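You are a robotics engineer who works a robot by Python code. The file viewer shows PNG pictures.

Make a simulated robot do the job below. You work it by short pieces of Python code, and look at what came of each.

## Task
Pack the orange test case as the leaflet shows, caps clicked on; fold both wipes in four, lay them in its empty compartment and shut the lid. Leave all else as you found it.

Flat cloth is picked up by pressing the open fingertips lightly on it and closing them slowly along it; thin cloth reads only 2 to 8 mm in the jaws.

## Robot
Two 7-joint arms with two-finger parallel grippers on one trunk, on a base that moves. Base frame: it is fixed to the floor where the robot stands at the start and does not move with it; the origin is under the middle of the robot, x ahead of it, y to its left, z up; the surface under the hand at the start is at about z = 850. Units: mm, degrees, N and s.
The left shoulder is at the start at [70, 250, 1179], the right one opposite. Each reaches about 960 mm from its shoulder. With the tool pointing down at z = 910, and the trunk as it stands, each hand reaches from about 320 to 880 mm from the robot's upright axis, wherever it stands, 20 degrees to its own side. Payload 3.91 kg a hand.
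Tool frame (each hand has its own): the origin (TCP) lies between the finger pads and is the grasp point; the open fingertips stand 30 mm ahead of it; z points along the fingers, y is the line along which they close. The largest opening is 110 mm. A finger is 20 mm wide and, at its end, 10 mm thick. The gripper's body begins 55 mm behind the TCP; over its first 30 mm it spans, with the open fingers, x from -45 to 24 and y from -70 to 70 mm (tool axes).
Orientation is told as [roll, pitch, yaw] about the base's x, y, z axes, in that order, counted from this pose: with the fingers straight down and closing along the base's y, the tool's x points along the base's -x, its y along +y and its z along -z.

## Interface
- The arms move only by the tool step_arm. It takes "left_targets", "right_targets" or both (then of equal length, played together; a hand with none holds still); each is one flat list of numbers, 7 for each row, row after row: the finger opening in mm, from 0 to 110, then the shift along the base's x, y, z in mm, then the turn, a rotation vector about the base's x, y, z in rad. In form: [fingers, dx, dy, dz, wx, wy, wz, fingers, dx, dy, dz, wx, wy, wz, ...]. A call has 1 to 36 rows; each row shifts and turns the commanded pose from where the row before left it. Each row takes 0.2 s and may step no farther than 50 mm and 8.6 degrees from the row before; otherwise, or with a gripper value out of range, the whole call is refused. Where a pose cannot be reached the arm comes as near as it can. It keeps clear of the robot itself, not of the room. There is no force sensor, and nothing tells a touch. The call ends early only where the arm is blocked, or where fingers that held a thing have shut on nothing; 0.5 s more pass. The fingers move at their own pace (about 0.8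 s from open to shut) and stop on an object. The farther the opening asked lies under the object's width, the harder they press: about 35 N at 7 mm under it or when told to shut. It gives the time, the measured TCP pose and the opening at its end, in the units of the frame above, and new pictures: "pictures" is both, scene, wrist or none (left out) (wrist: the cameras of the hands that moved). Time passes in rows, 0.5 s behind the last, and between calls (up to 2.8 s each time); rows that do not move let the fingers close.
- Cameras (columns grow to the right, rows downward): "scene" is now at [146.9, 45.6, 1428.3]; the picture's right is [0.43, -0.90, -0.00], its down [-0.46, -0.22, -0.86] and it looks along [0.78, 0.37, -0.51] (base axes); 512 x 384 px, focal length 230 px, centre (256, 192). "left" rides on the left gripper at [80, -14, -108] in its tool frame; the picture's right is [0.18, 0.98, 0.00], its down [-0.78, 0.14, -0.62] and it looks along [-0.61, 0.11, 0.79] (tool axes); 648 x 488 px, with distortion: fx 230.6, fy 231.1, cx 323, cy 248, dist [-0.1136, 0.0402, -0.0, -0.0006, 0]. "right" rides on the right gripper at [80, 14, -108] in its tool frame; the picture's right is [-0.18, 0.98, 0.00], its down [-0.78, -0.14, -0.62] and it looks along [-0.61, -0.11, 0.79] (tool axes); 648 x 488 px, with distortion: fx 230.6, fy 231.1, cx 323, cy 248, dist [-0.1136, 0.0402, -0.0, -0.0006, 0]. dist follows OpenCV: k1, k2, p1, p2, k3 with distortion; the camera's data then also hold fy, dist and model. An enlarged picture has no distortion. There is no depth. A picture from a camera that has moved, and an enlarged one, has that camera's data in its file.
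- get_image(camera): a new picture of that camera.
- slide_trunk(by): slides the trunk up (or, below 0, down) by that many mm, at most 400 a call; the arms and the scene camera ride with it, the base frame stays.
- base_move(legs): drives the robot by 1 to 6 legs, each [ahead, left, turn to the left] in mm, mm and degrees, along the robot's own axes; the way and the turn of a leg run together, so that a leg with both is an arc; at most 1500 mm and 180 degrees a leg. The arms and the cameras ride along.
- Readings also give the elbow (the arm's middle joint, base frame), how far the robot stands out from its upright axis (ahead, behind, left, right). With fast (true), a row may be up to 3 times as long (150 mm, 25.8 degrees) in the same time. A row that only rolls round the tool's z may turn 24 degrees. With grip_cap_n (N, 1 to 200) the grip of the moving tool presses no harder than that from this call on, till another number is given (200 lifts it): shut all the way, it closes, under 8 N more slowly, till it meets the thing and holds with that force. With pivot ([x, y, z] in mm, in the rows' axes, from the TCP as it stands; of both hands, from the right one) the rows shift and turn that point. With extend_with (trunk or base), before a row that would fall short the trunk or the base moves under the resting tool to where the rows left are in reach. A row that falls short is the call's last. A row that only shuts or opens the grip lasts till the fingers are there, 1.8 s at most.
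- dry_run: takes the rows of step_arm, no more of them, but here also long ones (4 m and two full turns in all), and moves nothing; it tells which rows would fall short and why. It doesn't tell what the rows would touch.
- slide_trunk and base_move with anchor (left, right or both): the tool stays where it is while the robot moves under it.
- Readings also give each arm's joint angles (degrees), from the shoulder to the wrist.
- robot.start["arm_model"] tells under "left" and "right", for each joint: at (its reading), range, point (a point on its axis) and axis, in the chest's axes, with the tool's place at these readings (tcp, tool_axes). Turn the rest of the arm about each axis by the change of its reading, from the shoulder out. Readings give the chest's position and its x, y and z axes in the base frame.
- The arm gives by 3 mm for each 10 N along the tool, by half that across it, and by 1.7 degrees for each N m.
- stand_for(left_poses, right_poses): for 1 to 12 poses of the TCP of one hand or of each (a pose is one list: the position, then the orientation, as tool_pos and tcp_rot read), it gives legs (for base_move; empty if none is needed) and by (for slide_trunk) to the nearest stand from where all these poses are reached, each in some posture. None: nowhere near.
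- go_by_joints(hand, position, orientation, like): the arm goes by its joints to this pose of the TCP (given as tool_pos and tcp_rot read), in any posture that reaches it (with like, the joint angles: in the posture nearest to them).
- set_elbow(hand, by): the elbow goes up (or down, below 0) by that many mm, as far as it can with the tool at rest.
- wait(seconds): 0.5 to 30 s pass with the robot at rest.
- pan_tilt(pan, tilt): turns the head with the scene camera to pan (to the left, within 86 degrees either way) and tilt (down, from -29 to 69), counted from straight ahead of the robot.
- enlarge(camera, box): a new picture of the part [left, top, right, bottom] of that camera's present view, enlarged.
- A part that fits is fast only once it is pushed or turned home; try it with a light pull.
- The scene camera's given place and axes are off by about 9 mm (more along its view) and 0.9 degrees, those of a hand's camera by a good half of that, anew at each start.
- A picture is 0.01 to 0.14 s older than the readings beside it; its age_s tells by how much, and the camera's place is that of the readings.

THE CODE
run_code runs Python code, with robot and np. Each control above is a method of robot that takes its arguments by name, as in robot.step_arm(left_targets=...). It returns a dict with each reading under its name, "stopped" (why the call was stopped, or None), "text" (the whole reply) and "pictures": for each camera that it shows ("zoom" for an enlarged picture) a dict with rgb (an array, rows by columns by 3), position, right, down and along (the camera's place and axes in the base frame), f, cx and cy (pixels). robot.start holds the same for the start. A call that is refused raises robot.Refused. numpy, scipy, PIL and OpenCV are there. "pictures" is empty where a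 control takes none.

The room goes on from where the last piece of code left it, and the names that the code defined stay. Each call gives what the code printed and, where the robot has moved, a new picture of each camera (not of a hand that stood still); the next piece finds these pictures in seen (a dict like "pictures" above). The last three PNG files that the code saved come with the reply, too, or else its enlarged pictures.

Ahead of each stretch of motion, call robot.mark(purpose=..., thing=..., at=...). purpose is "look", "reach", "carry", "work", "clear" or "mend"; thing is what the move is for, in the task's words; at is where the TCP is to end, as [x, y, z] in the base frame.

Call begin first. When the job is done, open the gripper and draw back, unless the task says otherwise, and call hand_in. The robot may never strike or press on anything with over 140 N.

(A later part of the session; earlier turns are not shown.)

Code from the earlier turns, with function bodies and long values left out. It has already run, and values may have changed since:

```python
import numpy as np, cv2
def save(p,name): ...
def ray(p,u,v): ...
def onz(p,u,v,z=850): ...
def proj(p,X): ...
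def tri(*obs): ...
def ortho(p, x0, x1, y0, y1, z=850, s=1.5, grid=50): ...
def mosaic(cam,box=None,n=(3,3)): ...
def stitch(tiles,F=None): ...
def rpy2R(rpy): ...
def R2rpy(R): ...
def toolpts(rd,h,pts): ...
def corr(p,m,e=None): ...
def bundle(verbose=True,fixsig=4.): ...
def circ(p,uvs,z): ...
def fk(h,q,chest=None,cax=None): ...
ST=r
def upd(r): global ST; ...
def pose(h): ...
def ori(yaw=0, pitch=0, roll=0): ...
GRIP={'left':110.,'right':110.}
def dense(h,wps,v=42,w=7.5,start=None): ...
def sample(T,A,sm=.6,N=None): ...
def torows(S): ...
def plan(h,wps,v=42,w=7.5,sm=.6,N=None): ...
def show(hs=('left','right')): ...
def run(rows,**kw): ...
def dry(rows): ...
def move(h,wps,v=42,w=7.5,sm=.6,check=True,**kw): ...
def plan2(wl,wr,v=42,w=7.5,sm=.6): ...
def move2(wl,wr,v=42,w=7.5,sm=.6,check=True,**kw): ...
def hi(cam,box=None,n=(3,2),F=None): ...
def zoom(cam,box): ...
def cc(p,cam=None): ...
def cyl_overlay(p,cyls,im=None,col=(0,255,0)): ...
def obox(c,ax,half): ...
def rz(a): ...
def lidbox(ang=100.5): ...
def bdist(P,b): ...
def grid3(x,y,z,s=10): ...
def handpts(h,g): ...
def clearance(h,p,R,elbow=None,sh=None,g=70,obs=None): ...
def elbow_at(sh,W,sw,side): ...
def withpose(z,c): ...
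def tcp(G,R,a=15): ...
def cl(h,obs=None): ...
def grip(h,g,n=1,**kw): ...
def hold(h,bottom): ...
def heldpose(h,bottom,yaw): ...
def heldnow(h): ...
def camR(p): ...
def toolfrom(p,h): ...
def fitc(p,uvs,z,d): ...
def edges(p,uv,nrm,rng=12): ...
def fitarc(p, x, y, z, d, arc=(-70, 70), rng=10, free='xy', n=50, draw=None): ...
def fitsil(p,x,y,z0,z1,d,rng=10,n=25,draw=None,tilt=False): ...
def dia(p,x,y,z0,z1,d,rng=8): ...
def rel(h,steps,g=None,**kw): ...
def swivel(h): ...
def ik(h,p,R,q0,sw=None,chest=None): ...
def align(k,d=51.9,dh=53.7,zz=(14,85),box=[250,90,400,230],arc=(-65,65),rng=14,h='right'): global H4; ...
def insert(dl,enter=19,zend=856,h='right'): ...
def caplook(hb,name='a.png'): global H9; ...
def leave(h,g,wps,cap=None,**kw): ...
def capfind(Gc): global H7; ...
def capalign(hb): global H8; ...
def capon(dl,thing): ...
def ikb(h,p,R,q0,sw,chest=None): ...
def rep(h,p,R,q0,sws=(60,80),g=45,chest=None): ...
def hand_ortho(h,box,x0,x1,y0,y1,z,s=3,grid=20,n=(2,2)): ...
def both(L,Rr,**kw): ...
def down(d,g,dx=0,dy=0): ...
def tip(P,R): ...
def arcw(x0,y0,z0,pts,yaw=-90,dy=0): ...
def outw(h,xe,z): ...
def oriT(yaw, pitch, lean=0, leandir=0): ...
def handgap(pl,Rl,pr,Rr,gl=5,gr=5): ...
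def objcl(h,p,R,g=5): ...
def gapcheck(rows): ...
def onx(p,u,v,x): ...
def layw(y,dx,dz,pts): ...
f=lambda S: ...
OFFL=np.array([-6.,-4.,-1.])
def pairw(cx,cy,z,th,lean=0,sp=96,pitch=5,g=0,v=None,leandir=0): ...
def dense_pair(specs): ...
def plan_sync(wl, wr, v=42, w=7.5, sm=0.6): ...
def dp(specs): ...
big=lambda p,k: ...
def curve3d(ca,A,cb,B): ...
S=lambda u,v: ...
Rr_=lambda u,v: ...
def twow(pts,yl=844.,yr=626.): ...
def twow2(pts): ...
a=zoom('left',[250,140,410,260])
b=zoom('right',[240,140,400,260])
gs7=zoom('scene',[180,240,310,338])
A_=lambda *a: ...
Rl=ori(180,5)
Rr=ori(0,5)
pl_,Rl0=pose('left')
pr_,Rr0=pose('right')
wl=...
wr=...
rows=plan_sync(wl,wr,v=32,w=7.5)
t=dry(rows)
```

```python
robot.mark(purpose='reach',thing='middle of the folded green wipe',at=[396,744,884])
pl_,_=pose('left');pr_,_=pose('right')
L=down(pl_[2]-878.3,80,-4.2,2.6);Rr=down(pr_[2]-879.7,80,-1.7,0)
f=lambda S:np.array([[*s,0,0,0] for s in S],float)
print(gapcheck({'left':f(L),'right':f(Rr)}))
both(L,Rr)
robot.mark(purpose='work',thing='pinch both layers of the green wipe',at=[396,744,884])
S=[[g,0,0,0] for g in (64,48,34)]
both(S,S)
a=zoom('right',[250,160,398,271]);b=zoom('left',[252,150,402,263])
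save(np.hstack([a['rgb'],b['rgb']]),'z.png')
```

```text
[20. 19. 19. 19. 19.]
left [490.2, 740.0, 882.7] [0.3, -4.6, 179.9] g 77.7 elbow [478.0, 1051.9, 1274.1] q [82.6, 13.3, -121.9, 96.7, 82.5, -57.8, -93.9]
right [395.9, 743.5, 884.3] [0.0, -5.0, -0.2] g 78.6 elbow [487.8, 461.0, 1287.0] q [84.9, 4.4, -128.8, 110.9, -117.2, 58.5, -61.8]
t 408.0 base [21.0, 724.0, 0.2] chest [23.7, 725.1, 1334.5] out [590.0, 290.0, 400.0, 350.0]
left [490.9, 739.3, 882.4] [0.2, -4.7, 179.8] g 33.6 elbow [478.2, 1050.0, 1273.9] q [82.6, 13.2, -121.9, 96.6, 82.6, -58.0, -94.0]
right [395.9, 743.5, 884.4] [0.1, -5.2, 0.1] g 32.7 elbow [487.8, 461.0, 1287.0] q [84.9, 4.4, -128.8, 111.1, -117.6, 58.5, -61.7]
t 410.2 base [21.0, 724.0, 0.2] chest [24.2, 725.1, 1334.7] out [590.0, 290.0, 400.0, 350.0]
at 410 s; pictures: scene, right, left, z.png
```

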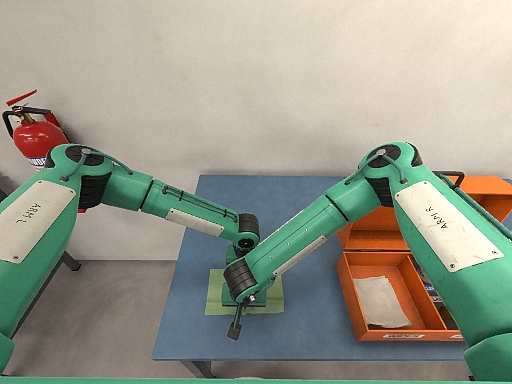

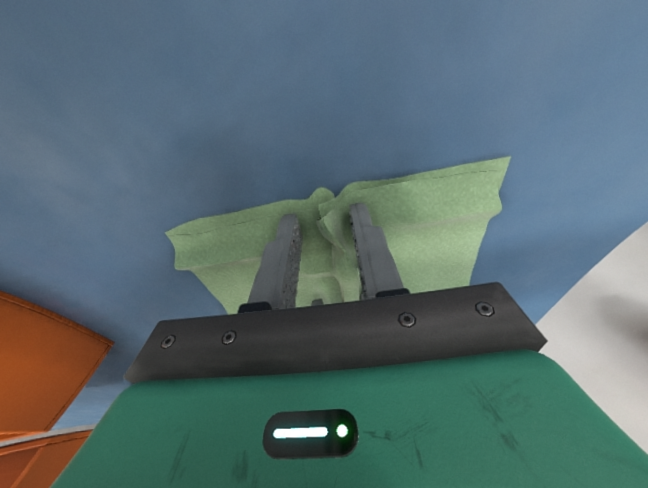

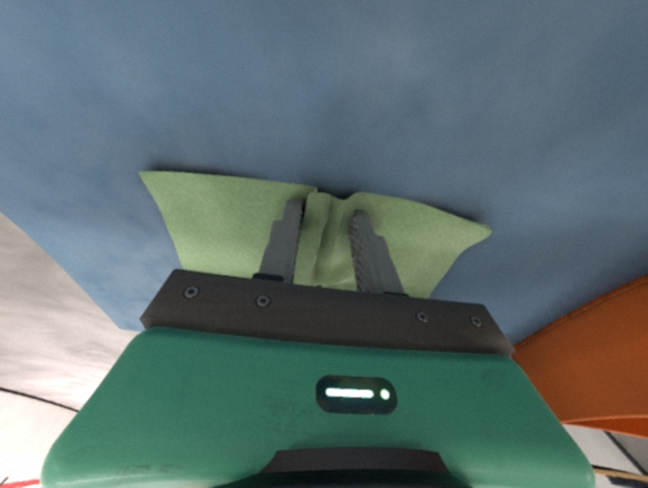

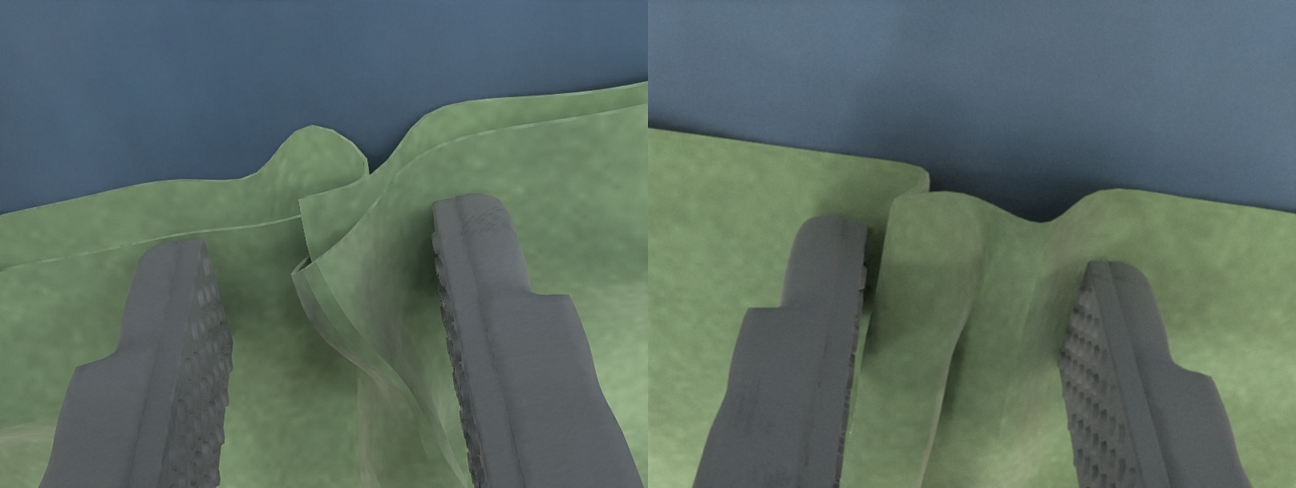

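```python
S=[[g,0,0,0] for g in (22,12,0)]
both(S,S)
a=zoom('right',[270,170,378,251]);b=zoom('left',[262,160,392,258])
save(np.hstack([a['rgb'],b['rgb']]),'y.png')
if min(ST['left_gripper_width'],ST['right_gripper_width'])>3:
    robot.mark(purpose='work',thing='lift the green wipe by its middle line (second fold)',at=[396,744,1005])
    S=[[0,0,0,d] for d in (6,12,16,14,8)]
    both(S,S)
    a=zoom('right',[190,110,460,312]);b=zoom('left',[190,110,460,312])
    save(np.hstack([a['rgb'],b['rgb']]),'z.png')
```

```text
STOPPED: stopped in row 1 (right hand): the held thing left the tool; the commanded pose is now the measured one
time_s: 411.6
left_tool_pos: [491.4, 739.9, 882.6]
left_tcp_rot: [0.4, -4.5, 179.7]
left_gripper_width: 21.0
left_joint angles: [82.7, 13.4, -121.8, 96.9, 82.2, -57.8, -93.8]
left_elbow: [478.0, 1052.1, 1274.0]
right_tool_pos: [396.6, 743.8, 884.7]
right_tcp_rot: [0.1, -5.1, 0.2]
right_gripper_width: 20.7
right_joint angles: [85.0, 4.4, -128.8, 111.1, -117.4, 58.5, -61.9]
right_elbow: [487.8, 461.0, 1287.0]
left joints allow a turn about the tool's z of: [70.0, -140.0]
right joints allow a turn about the tool's z of: [140.0, -120.0]
trunk travel left (down, up): [-770.0, 170.0]
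robot x, y, heading: [21.0, 724.0, 0.2]
stands out: [590.0, 290.0, 400.0, 350.0]
chest position: [25.4, 725.2, 1334.3]
chest axes: [[1.0, 0.002, -0.0038], [-0.002, 1.0, -0.0002], [0.0038, 0.0002, 1.0]]
head pan, tilt: [0.0, 44.1]
stopped in row 1 (right hand): the held thing left the tool; the commanded pose is now the measured one
left [491.4, 739.9, 882.6] [0.4, -4.5, 179.7] g 21.0 elbow [478.0, 1052.1, 1274.0] q [82.7, 13.4, -121.8, 96.9, 82.2, -57.8, -93.8]
right [396.6, 743.8, 884.7] [0.1, -5.1, 0.2] g 20.7 elbow [487.8, 461.0, 1287.0] q [85.0, 4.4, -128.8, 111.1, -117.4, 58.5, -61.9]
t 411.6 base [21.0, 724.0, 0.2] chest [25.4, 725.2, 1334.3] out [590.0, 290.0, 400.0, 350.0]
left [491.1, 740.3, 938.3] [0.4, -4.6, 179.7] g 3.6 elbow [479.1, 1065.9, 1306.9] q [87.3, 15.5, -118.6, 102.0, 85.4, -61.7, -93.2]
right [396.8, 743.6, 940.3] [0.1, -5.2, 0.2] g 2.7 elbow [491.0, 449.9, 1327.1] q [90.6, 6.0, -124.9, 116.4, -112.3, 61.2, -62.4]
t 413.0 base [21.0, 724.0, 0.2] chest [25.7, 725.4, 1334.6] out [590.0, 290.0, 420.0, 360.0]
at 413 s; pictures: scene, right, left, y.png, z.png
```

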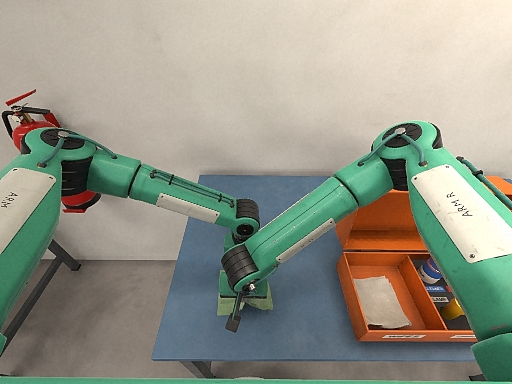

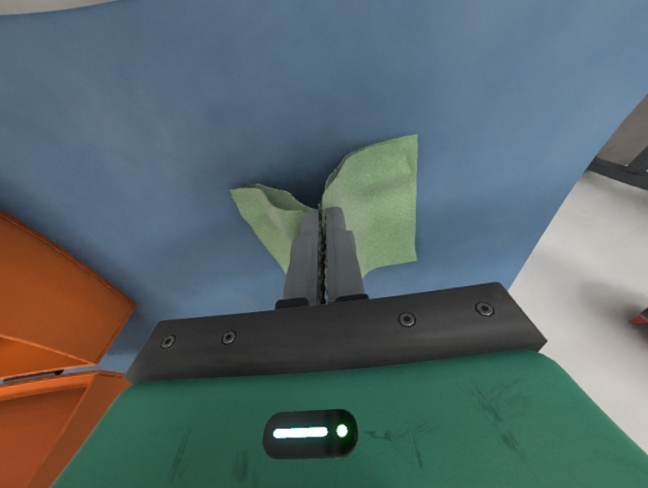

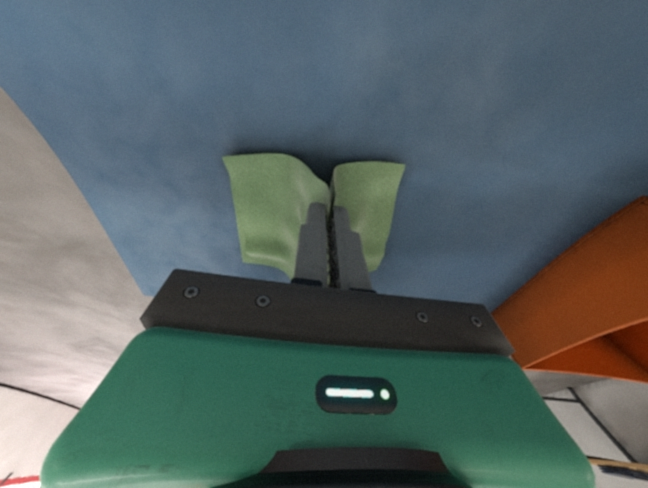

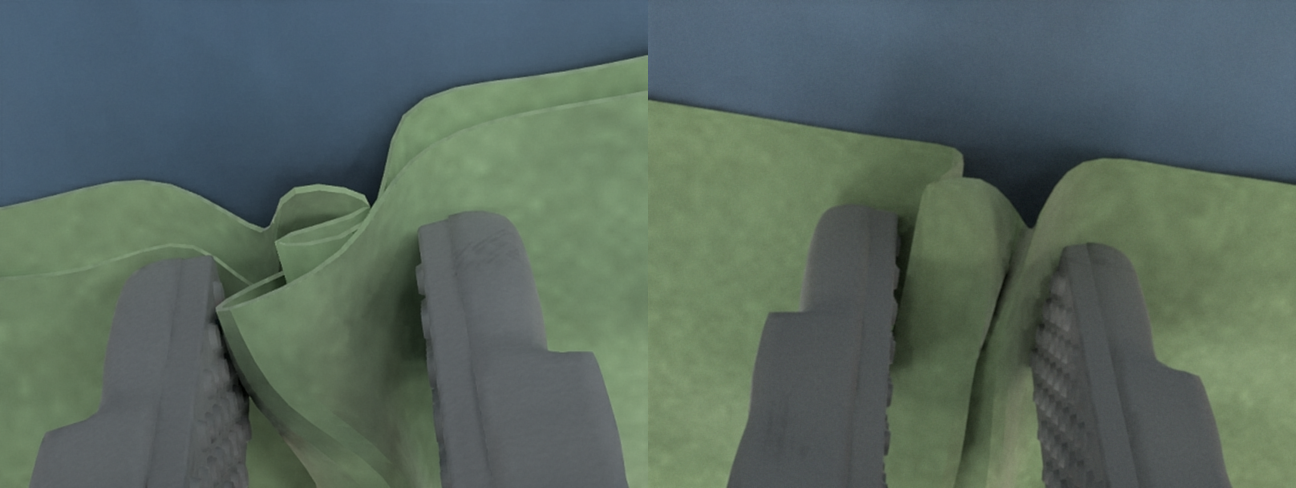

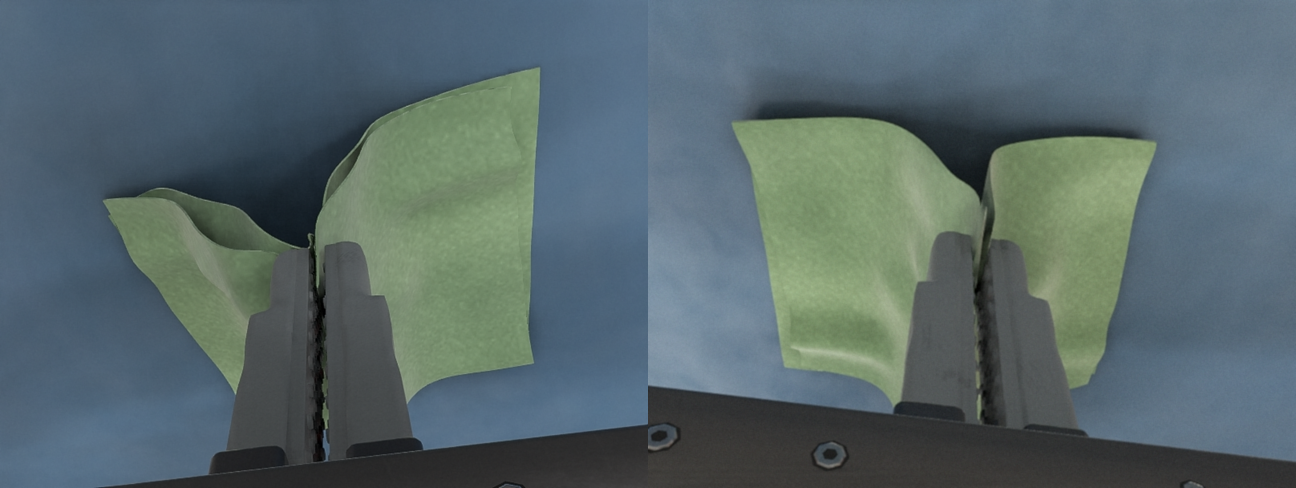

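```python
ol,_=hand_ortho('left',[180,110,470,300],360,540,640,840,853,s=3.4,grid=20,n=(1,1));o2,_=hand_ortho('right',[180,110,470,300],360,540,640,840,856,s=3.4,grid=20,n=(1,1));save(np.hstack([ol,o2]),'o.png')
a=zoom('right',[265,160,385,250]);gs8=zoom('scene',[205,275,291,339])
save(a,'a.png');save(cv2.resize(gs8['rgb'],None,fx=2,fy=2,interpolation=cv2.INTER_CUBIC),'b.png')
```

```text
at 413 s; pictures: o.png, a.png, b.png
```

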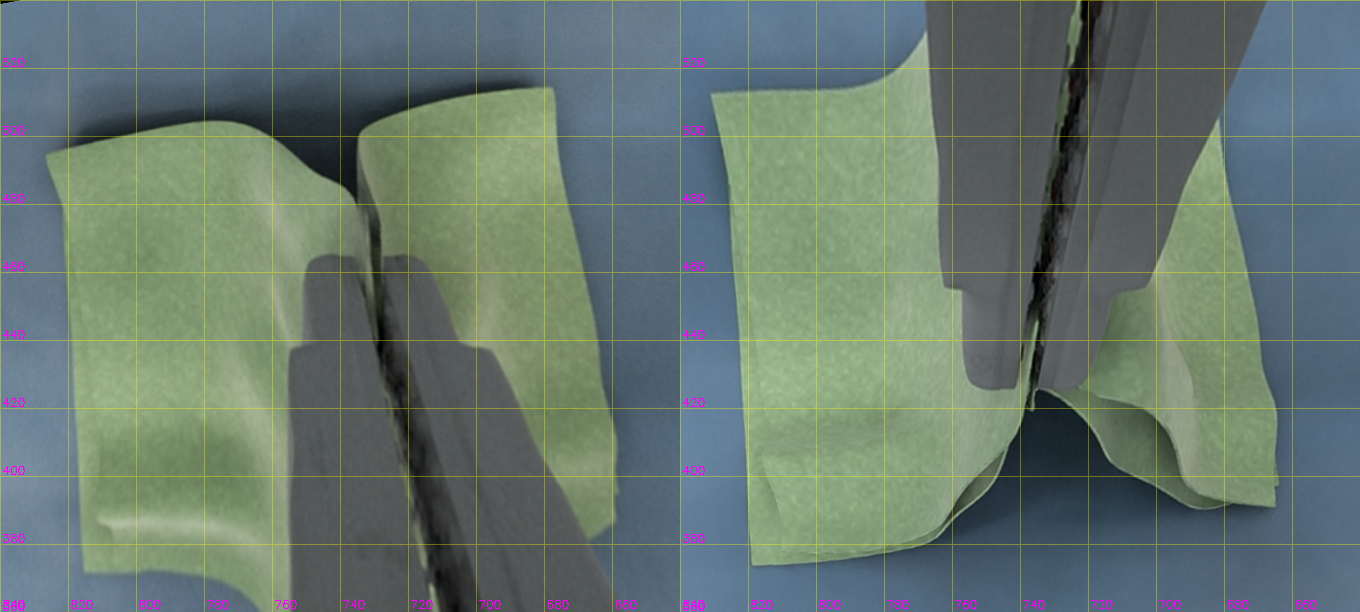

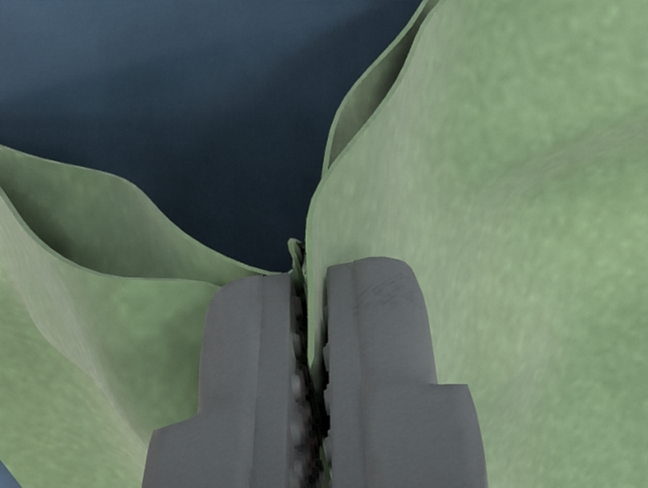

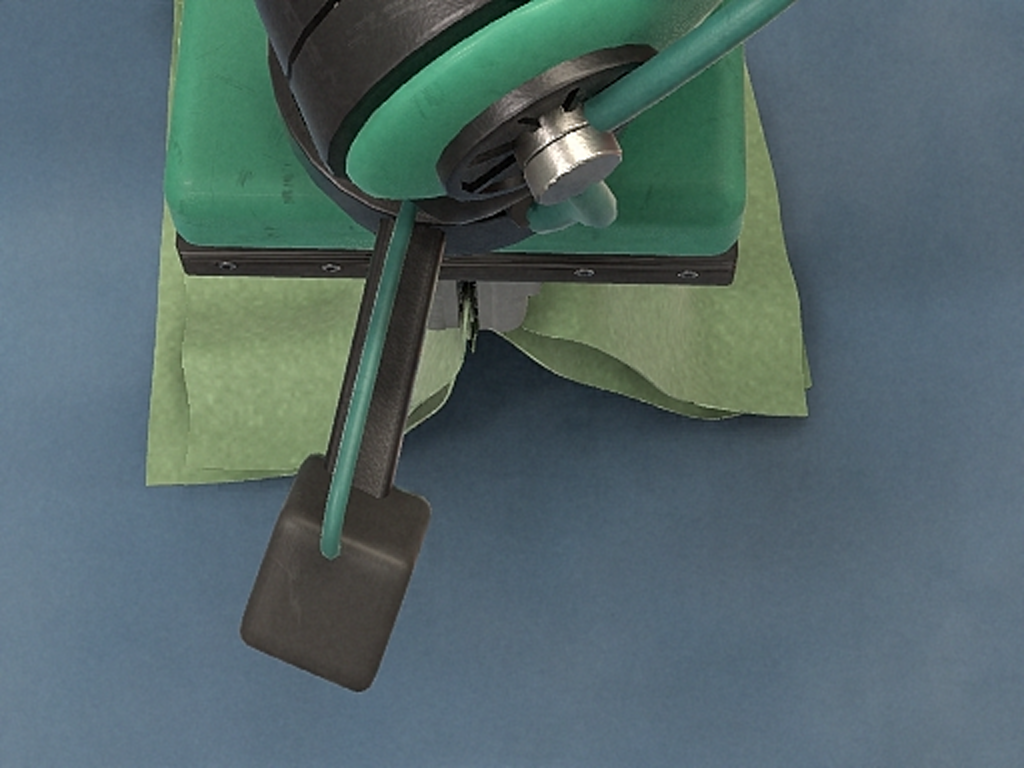

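```python
k=dict(sp=94)
specs=[(447,744,978,0,0,k)]+[(447-26*s,744+54*s,978+97*min(1,s*1.6),90*s,0,k) for s in np.linspace(1/9,1,9)]
rows=plan_sync(*dp(specs),v=26,w=6.5);print(len(rows['left']),gapcheck(rows));t=dry(rows);print(t)
if 'every row' in t and gapcheck(rows).min()>=13:
    robot.mark(purpose='carry',thing='green wipe, folded in four',at=[421,748,1105])
    run(rows)
    gs9=zoom('scene',[175,235,275,310]);wL=zoom('left',[260,110,420,240]);wR=zoom('right',[250,115,400,235])
    save(cv2.resize(gs9['rgb'],None,fx=1.6,fy=1.6,interpolation=cv2.INTER_CUBIC),'s.png');save(np.hstack([wL['rgb'],wR['rgb']]),'w.png')
```

```text
18 [18. 18. 18. 17. 17. 16. 16. 16. 16. 16. 16. 17. 17. 18. 18. 19. 20. 20.]
every row is in reach
left [415.4, 843.7, 1104.3] [0.1, -4.9, -90.2] g 3.6 elbow [404.1, 1208.0, 1419.9] q [106.9, 38.1, -115.4, 133.3, 89.3, -65.4, 2.2]
right [420.6, 749.1, 1104.6] [0.2, -5.1, 89.9] g 2.7 elbow [469.0, 392.9, 1437.9] q [106.4, 14.6, -111.7, 120.8, -85.8, 62.1, -167.2]
t 417.9 base [21.0, 724.0, 0.2] chest [25.3, 725.9, 1333.6] out [520.0, 290.0, 560.0, 410.0]
at 418 s; pictures: scene, right, left, s.png, w.png
```

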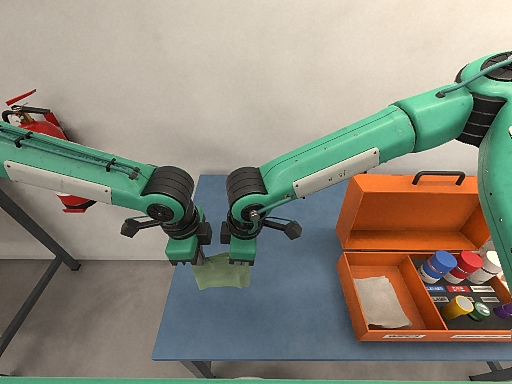

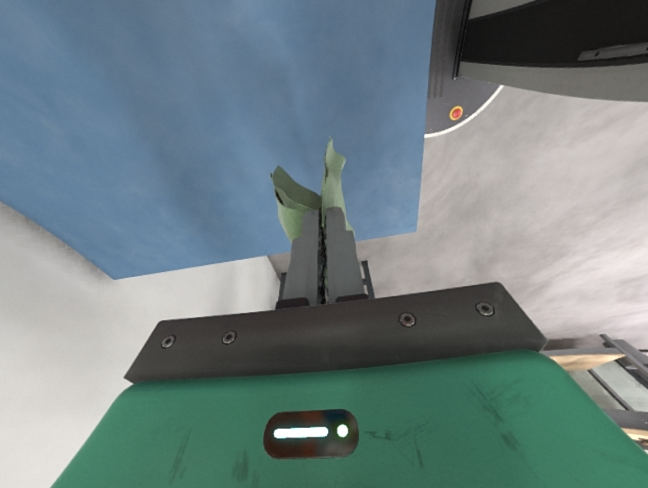

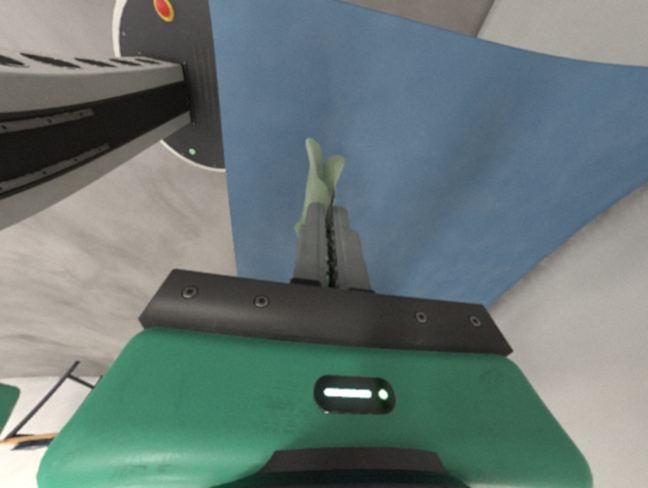

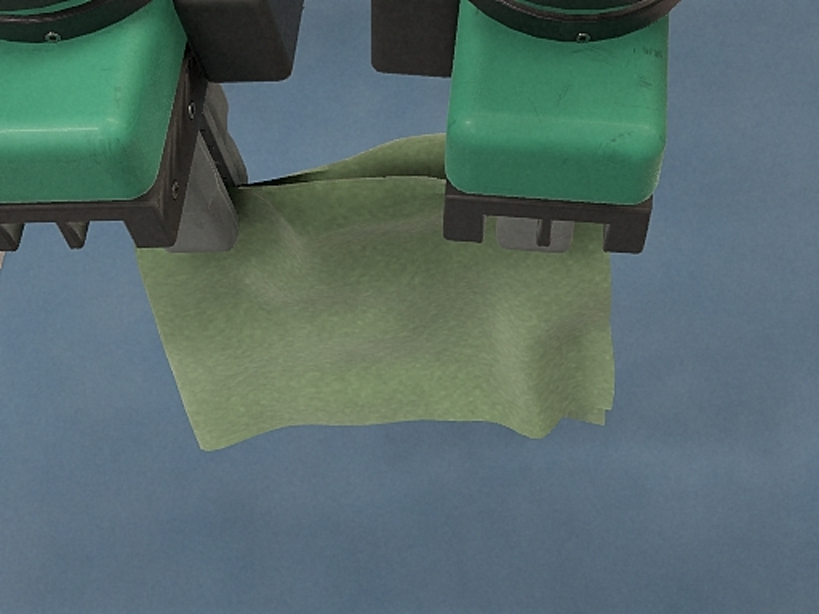

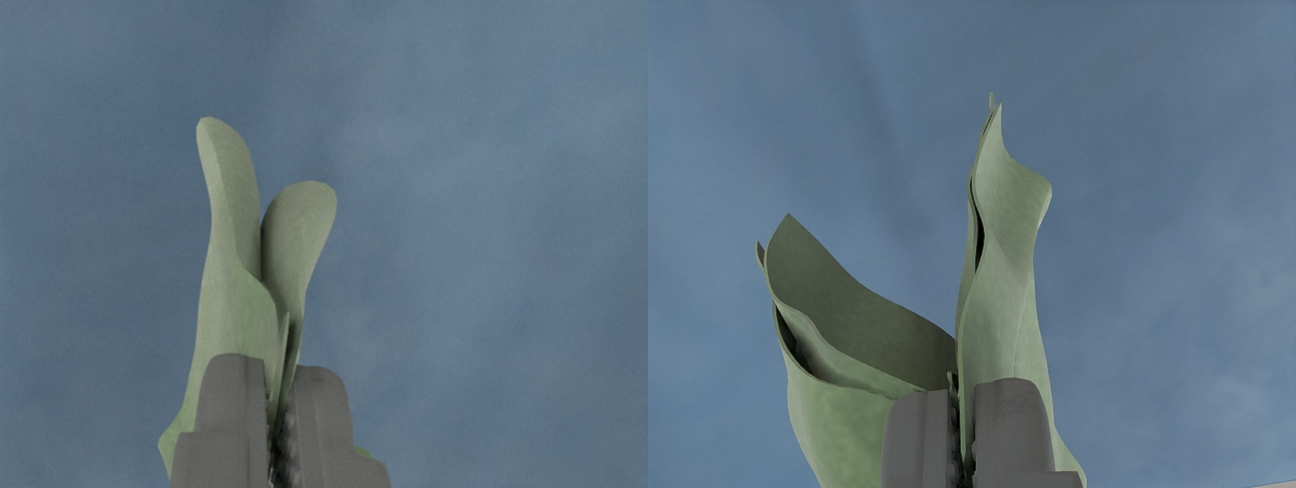

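```python
cs,cl_,cr=cc(gs9),cc(wL),cc(wR)
print('near L',tri((cs,207/1.6,450/1.6),(cl_,205,117)),'near R',tri((cs,604/1.6,425/1.6),(cr,991-648,92)))
robot.mark(purpose='carry',thing='green wipe to the WIPES compartment',at=[421,301,1105])
r=upd(robot.base_move(legs=[[-1,-450,0]]));show()
ol,plc=hand_ortho('left',[200,50,480,300],290,570,200,480,935,s=2.2,grid=20,n=(1,1))
or_,prc=hand_ortho('right',[180,20,450,280],290,570,200,480,935,s=2.2,grid=20,n=(1,1))
save(np.hstack([ol,or_]),'o.png')
```

```text
near L (array([396.4, 856.2, 969.6]), [1.7, 1.7]) near R (array([409.8, 732.5, 964.2]), [0.4, 0.4])
left [415.6, 403.1, 1104.0] [0.1, -5.0, -89.8] g 3.6 elbow [401.9, 766.0, 1419.9] q [106.8, 38.0, -115.3, 133.4, 89.2, -65.4, 2.4]
right [422.0, 308.0, 1104.6] [0.2, -5.1, 90.2] g 2.7 elbow [472.1, -49.1, 1437.9] q [106.4, 14.7, -111.7, 120.9, -85.8, 62.1, -167.3]
t 420.8 base [26.3, 279.7, 0.7] chest [26.8, 283.1, 1333.7] out [520.0, 290.0, 570.0, 410.0]
at 421 s; pictures: scene, right, left, o.png
```

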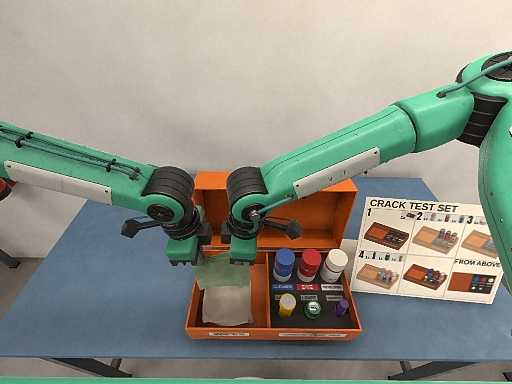

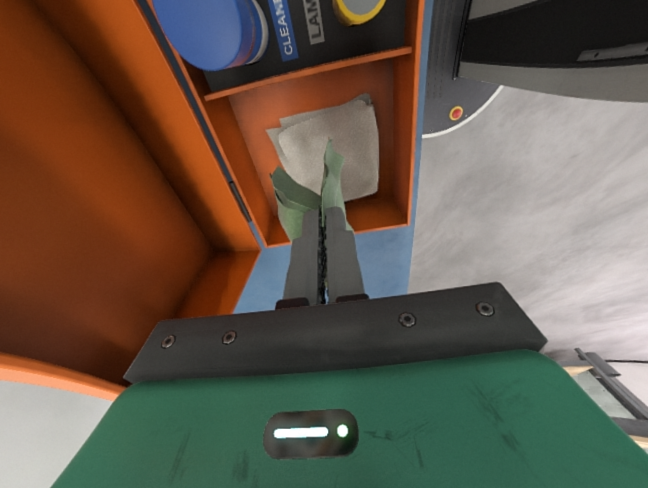

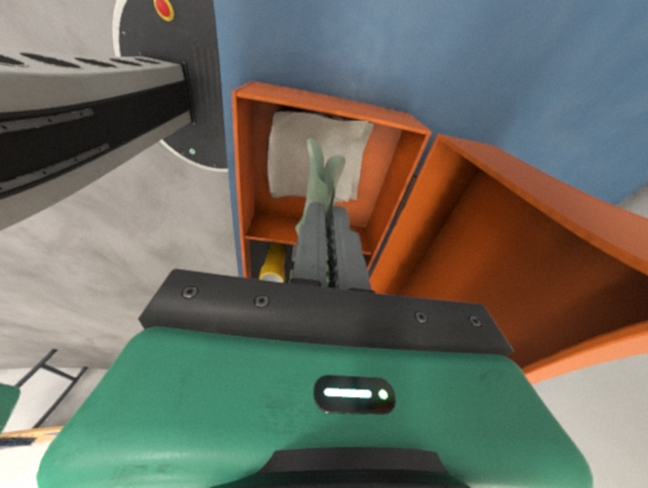

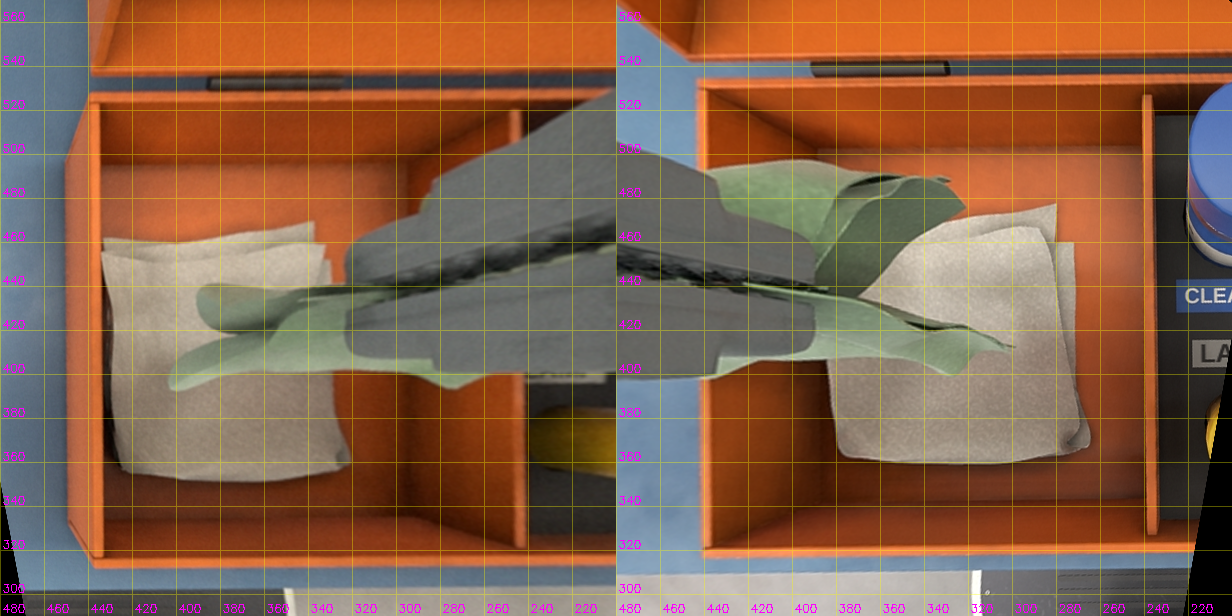

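```python
robot.mark(purpose='carry',thing='green wipe into the WIPES compartment',at=[435,304,980])
K=lambda **k:dict(sp=94,**k)
specs=[(450,353,1025,90,13,K()),(473,353,991,90,24,K()),(471,353,972,90,24,K(v=16)),(447,353,953,90,24,K(v=14))]
rows=plan_sync(*dp(specs),v=26,w=7);print(len(rows['left']),gapcheck(rows));t=dry(rows);print(t)
if 'every row' in t:
    run(rows)
    a=zoom('left',[210,90,450,270]);b=zoom('right',[200,90,440,270]);save(np.hstack([a['rgb'],b['rgb']]),'z.png')
```

```text
9 [20. 20. 20. 20. 20. 20. 20. 20. 20.]
every row is in reach
left [428.7, 397.1, 979.6] [23.8, -4.6, -92.1] g 3.6 elbow [435.0, 732.8, 1319.9] q [89.7, 32.1, -126.6, 134.4, 36.3, -69.7, 27.3]
right [434.7, 302.2, 980.3] [-23.9, -4.7, 92.2] g 2.7 elbow [493.0, 11.1, 1363.0] q [95.9, 5.7, -126.8, 122.9, -131.7, 66.9, -138.4]
t 423.4 base [26.3, 279.7, 0.7] chest [26.8, 281.7, 1333.4] out [540.0, 290.0, 530.0, 360.0]
at 424 s; pictures: scene, right, left, z.png
```

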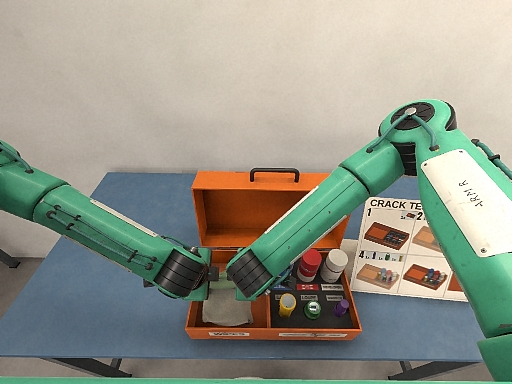

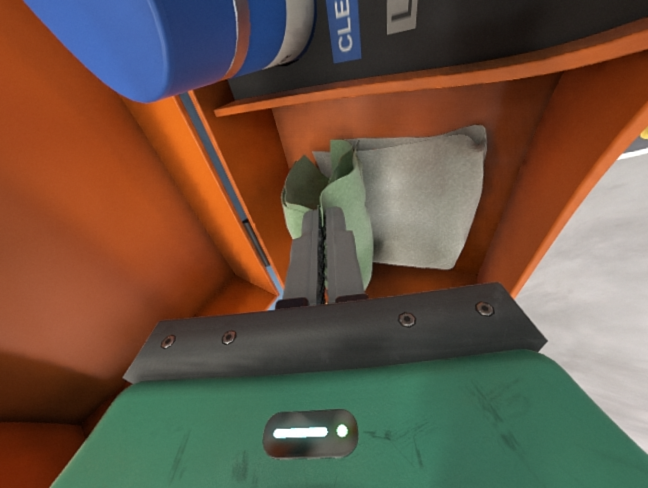

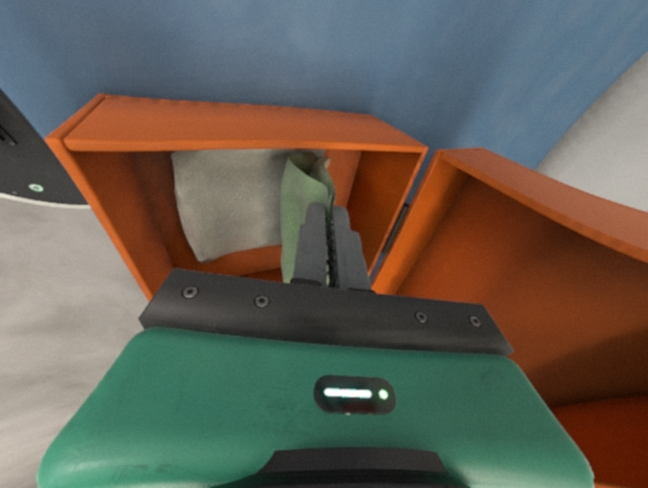

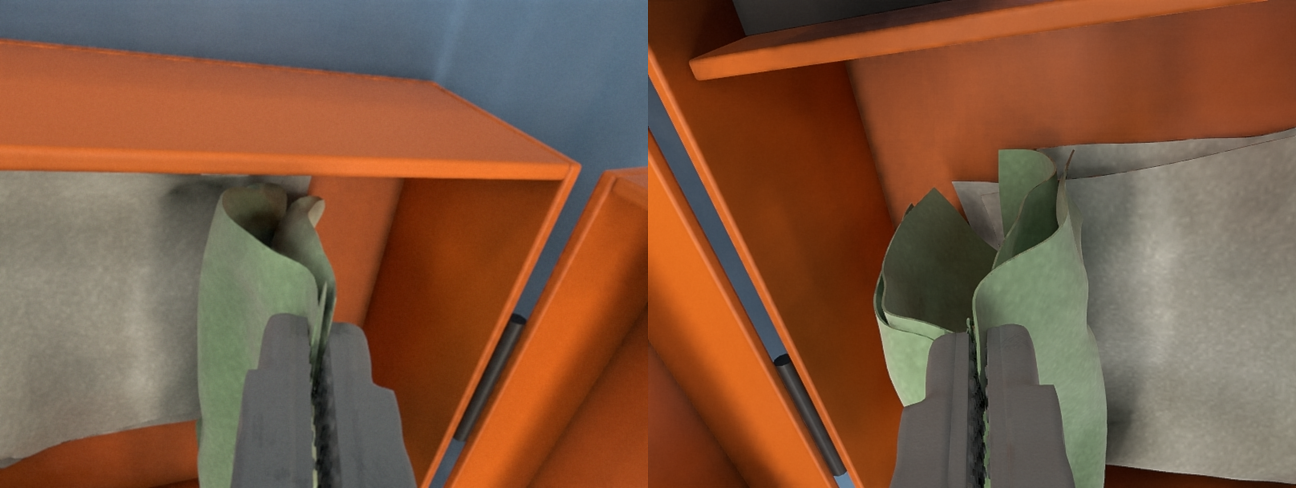

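```python
robot.mark(purpose='carry',thing='lay the green wipe flat on the white one',at=[376,304,917])
specs=[(417,353,935,90,23,K()),(394,353,908,90,20,K()),(383,353,888,90,14,K())]
for s in specs:
    a,b=pairw(*s[:-1],**s[-1]);print(objcl('left',a[0]-OFFL,a[1],5),objcl('right',b[0],b[1],5))
rows=plan_sync(*dp(specs),v=14,w=7);t=dry(rows);print(len(rows['left']),t)
if 'every row' in t:
    run(rows)
    a=zoom('left',[210,90,490,300]);b=zoom('right',[170,90,450,300]);save(np.hstack([a['rgb'],b['rgb']]),'z.png')
    ps=hi('scene',[170,230,300,340],(1,1),1300);save(ps,'s.png')
```

```text
{'fing': (29, 'caseL'), 'body': (48, 'caseF'), 'cam': (94, 'caseL'), 'wrist': (105, 'caseL')} {'fing': (53, 'div'), 'body': (48, 'caseF'), 'cam': (54, 'lampo'), 'wrist': (89, 'lampo')}
{'fing': (26, 'caseL'), 'body': (31, 'caseF'), 'cam': (72, 'caseF'), 'wrist': (80, 'caseF')} {'fing': (37, 'caseF'), 'body': (32, 'caseF'), 'cam': (39, 'lampo'), 'wrist': (71, 'lampo')}
{'fing': (24, 'caseL'), 'body': (21, 'caseF'), 'cam': (60, 'caseF'), 'wrist': (66, 'caseF')} {'fing': (27, 'caseF'), 'body': (21, 'caseF'), 'cam': (24, 'lampo'), 'wrist': (59, 'lampo')}
8 every row is in reach
left [369.6, 398.3, 916.0] [14.2, -5.0, -91.2] g 3.6 elbow [425.2, 735.1, 1254.0] q [78.8, 32.4, -126.9, 132.6, 35.1, -68.7, 26.5]
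right [375.9, 303.6, 917.2] [-14.1, -4.9, 91.2] g 2.7 elbow [493.0, 23.9, 1304.1] q [87.6, 3.7, -129.5, 120.9, -131.6, 63.6, -136.7]
t 426.1 base [26.3, 279.7, 0.7] chest [26.8, 281.5, 1332.9] out [550.0, 290.0, 540.0, 340.0]
at 426 s; pictures: scene, right, left, z.png, s.png
```

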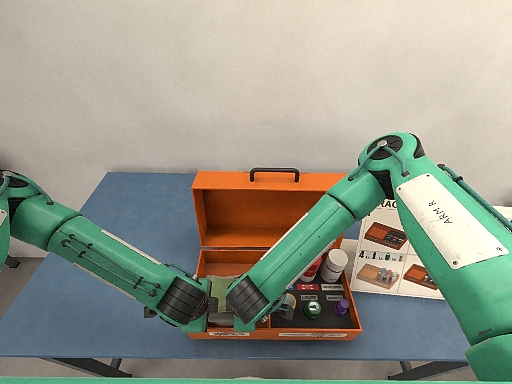

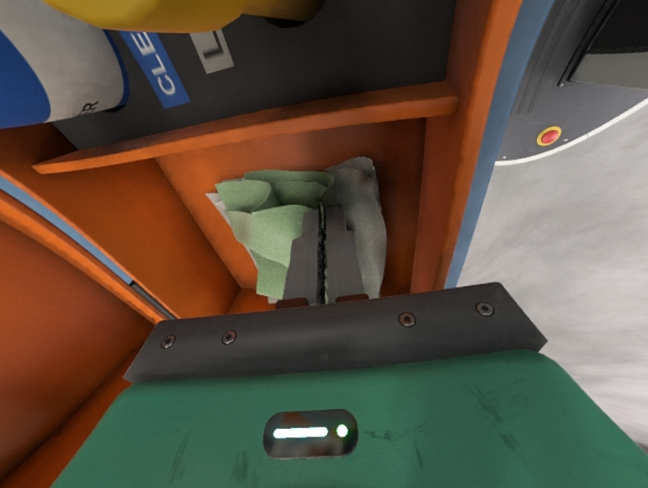

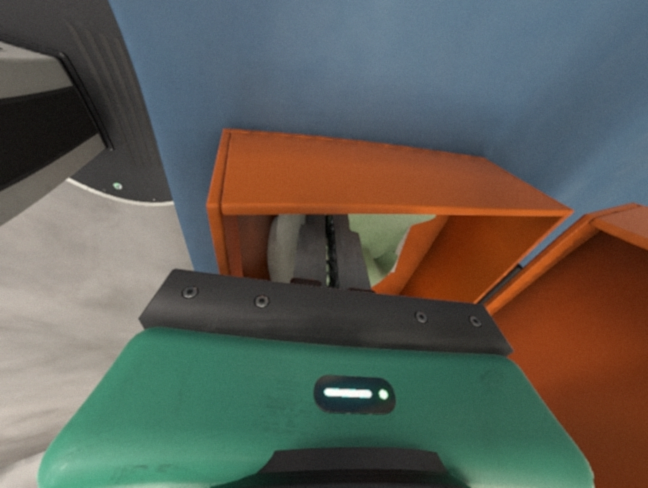

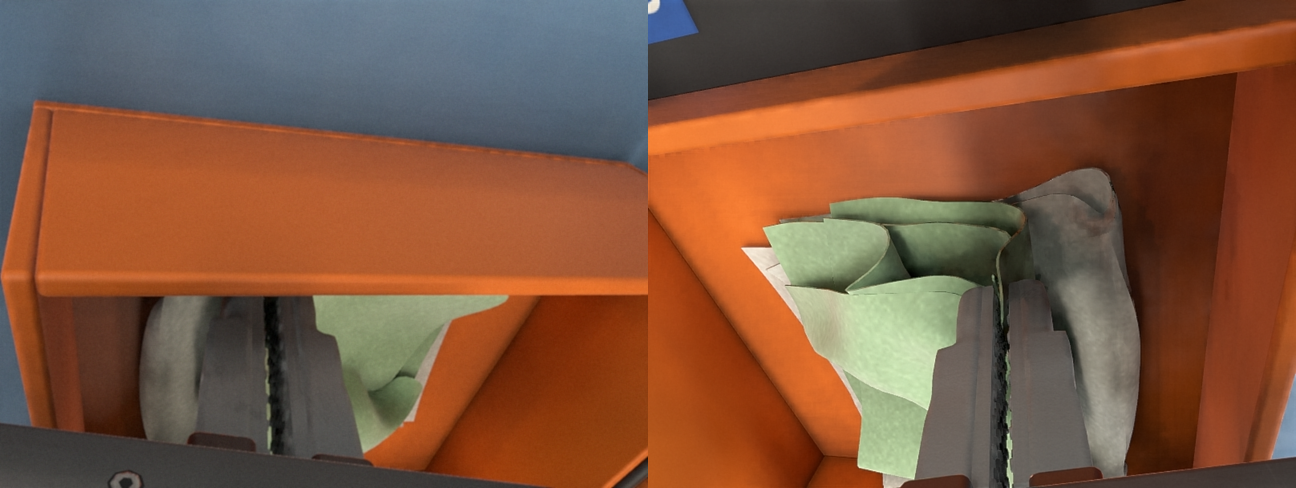

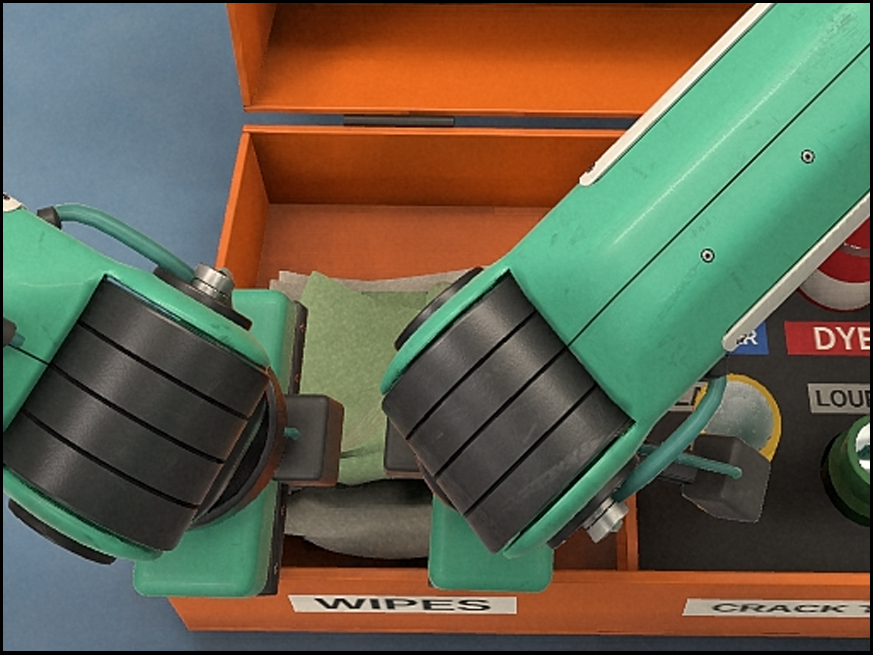

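```python
zR=zoom('right',[195,150,345,263]);save(cv2.resize(zR['rgb'],None,fx=1.8,fy=1.8,interpolation=cv2.INTER_CUBIC),'a.png')
o,_=hand_ortho('right',[190,130,400,320],330,520,250,450,868,s=4,grid=20,n=(1,1));save(o,'o.png')
zL=zoom('left',[330,200,460,298]);save(zL,'b.png')
```

```text
at 426 s; pictures: a.png, o.png, b.png
```

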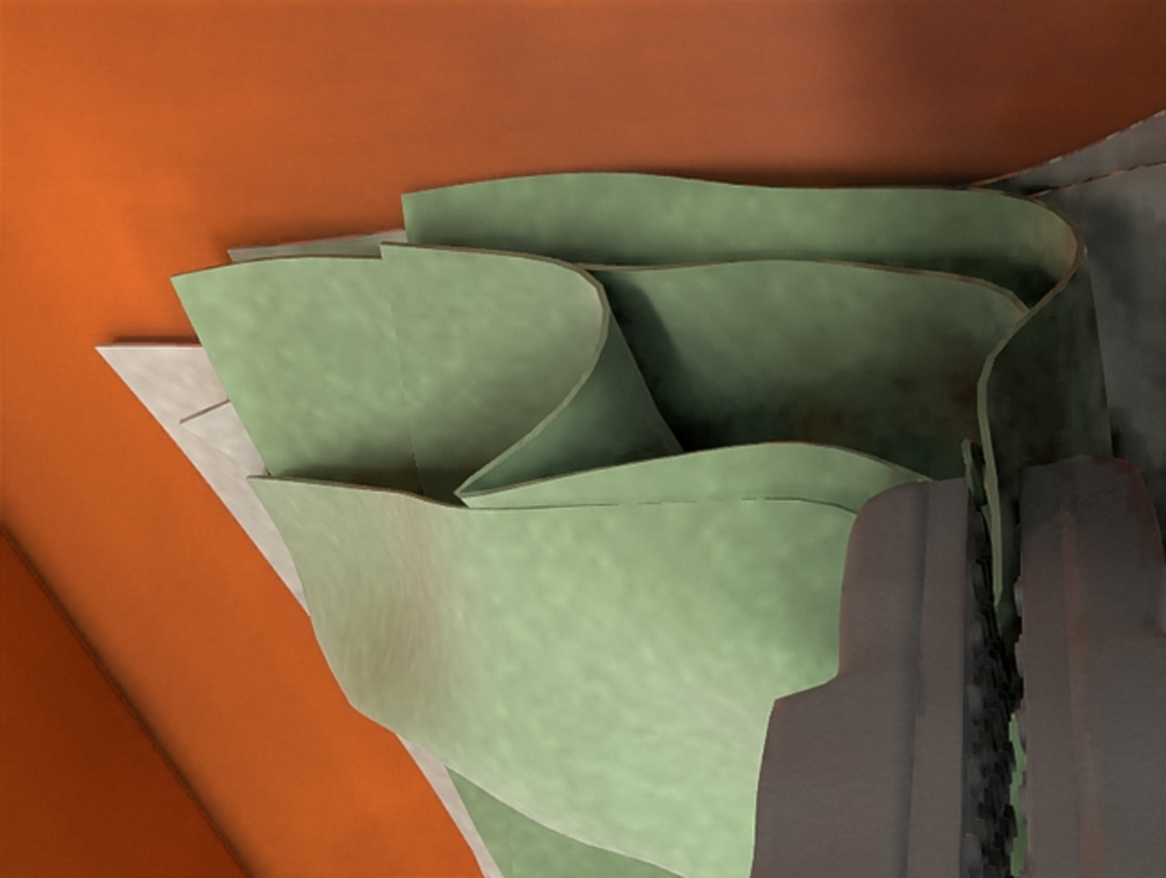

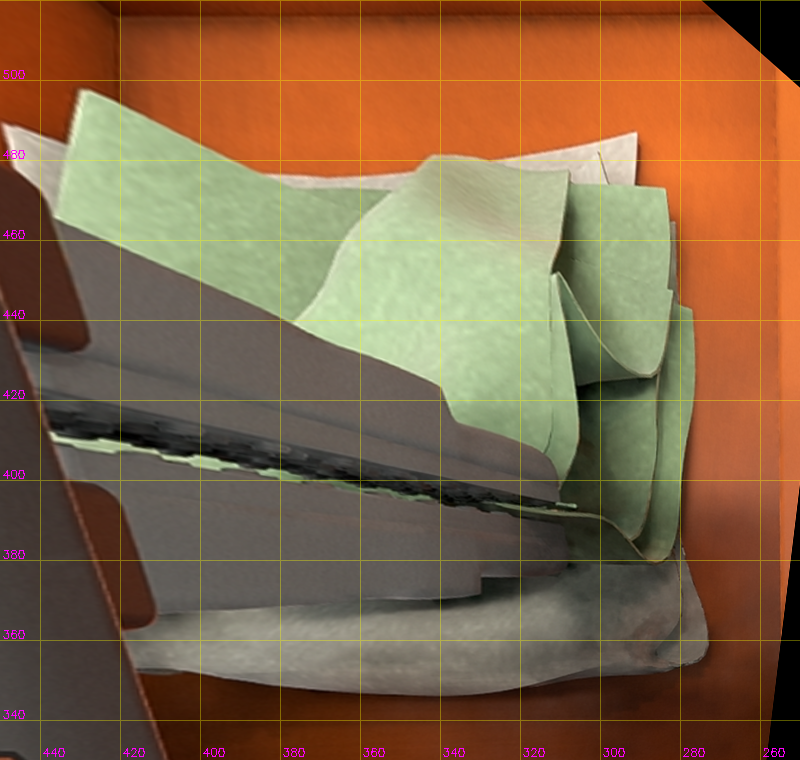

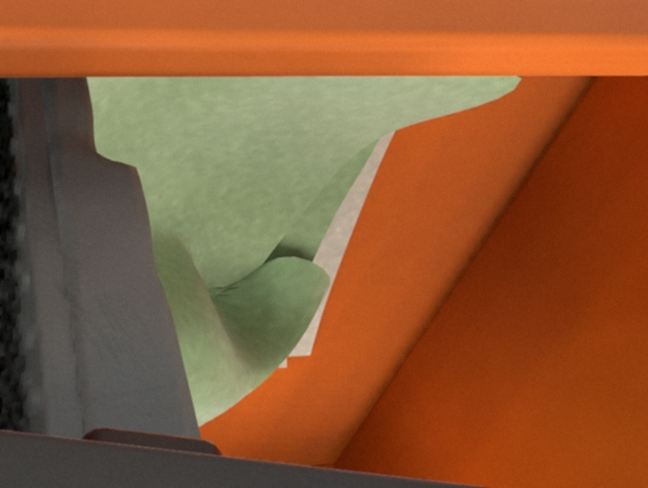

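```python
robot.mark(purpose='carry',thing='draw the green wipe straight',at=[360,304,916])
specs=[(361,353,886,90,4,K())]
for s in specs:
    a,b=pairw(*s[:-1],**s[-1]);print(objcl('left',a[0]-OFFL,a[1],5),objcl('right',b[0],b[1],5))
rows=plan_sync(*dp(specs),v=8,w=4);t=dry(rows);print(len(rows['left']),t)
if 'every row' in t:
    run(rows)
    zR=zoom('right',[185,140,355,268]);save(cv2.resize(zR['rgb'],None,fx=1.6,fy=1.6,interpolation=cv2.INTER_CUBIC),'a.png')
    zs=zoom('scene',[180,255,280,330]);zL=zoom('left',[300,190,460,310]);save(np.hstack([cv2.resize(zs['rgb'],(651,488)),zL['rgb']]),'b.png')
```

```text
{'fing': (16, 'caseF'), 'body': (30, 'caseF'), 'cam': (68, 'caseF'), 'wrist': (69, 'caseL')} {'fing': (15, 'caseF'), 'body': (31, 'caseF'), 'cam': (26, 'lampo'), 'wrist': (61, 'lampo')}
4 every row is in reach
left [353.0, 398.5, 914.9] [4.2, -4.7, -90.2] g 3.6 elbow [426.1, 735.9, 1262.1] q [80.1, 32.6, -125.9, 131.2, 47.8, -63.8, 21.1]
right [358.6, 303.4, 915.7] [-4.1, -5.0, 90.4] g 2.7 elbow [492.9, 13.1, 1305.0] q [87.7, 5.4, -128.2, 119.8, -121.3, 57.0, -143.8]
t 427.4 base [26.3, 279.7, 0.7] chest [26.7, 281.5, 1332.9] out [550.0, 290.0, 540.0, 360.0]
at 427 s; pictures: scene, right, left, a.png, b.png
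```

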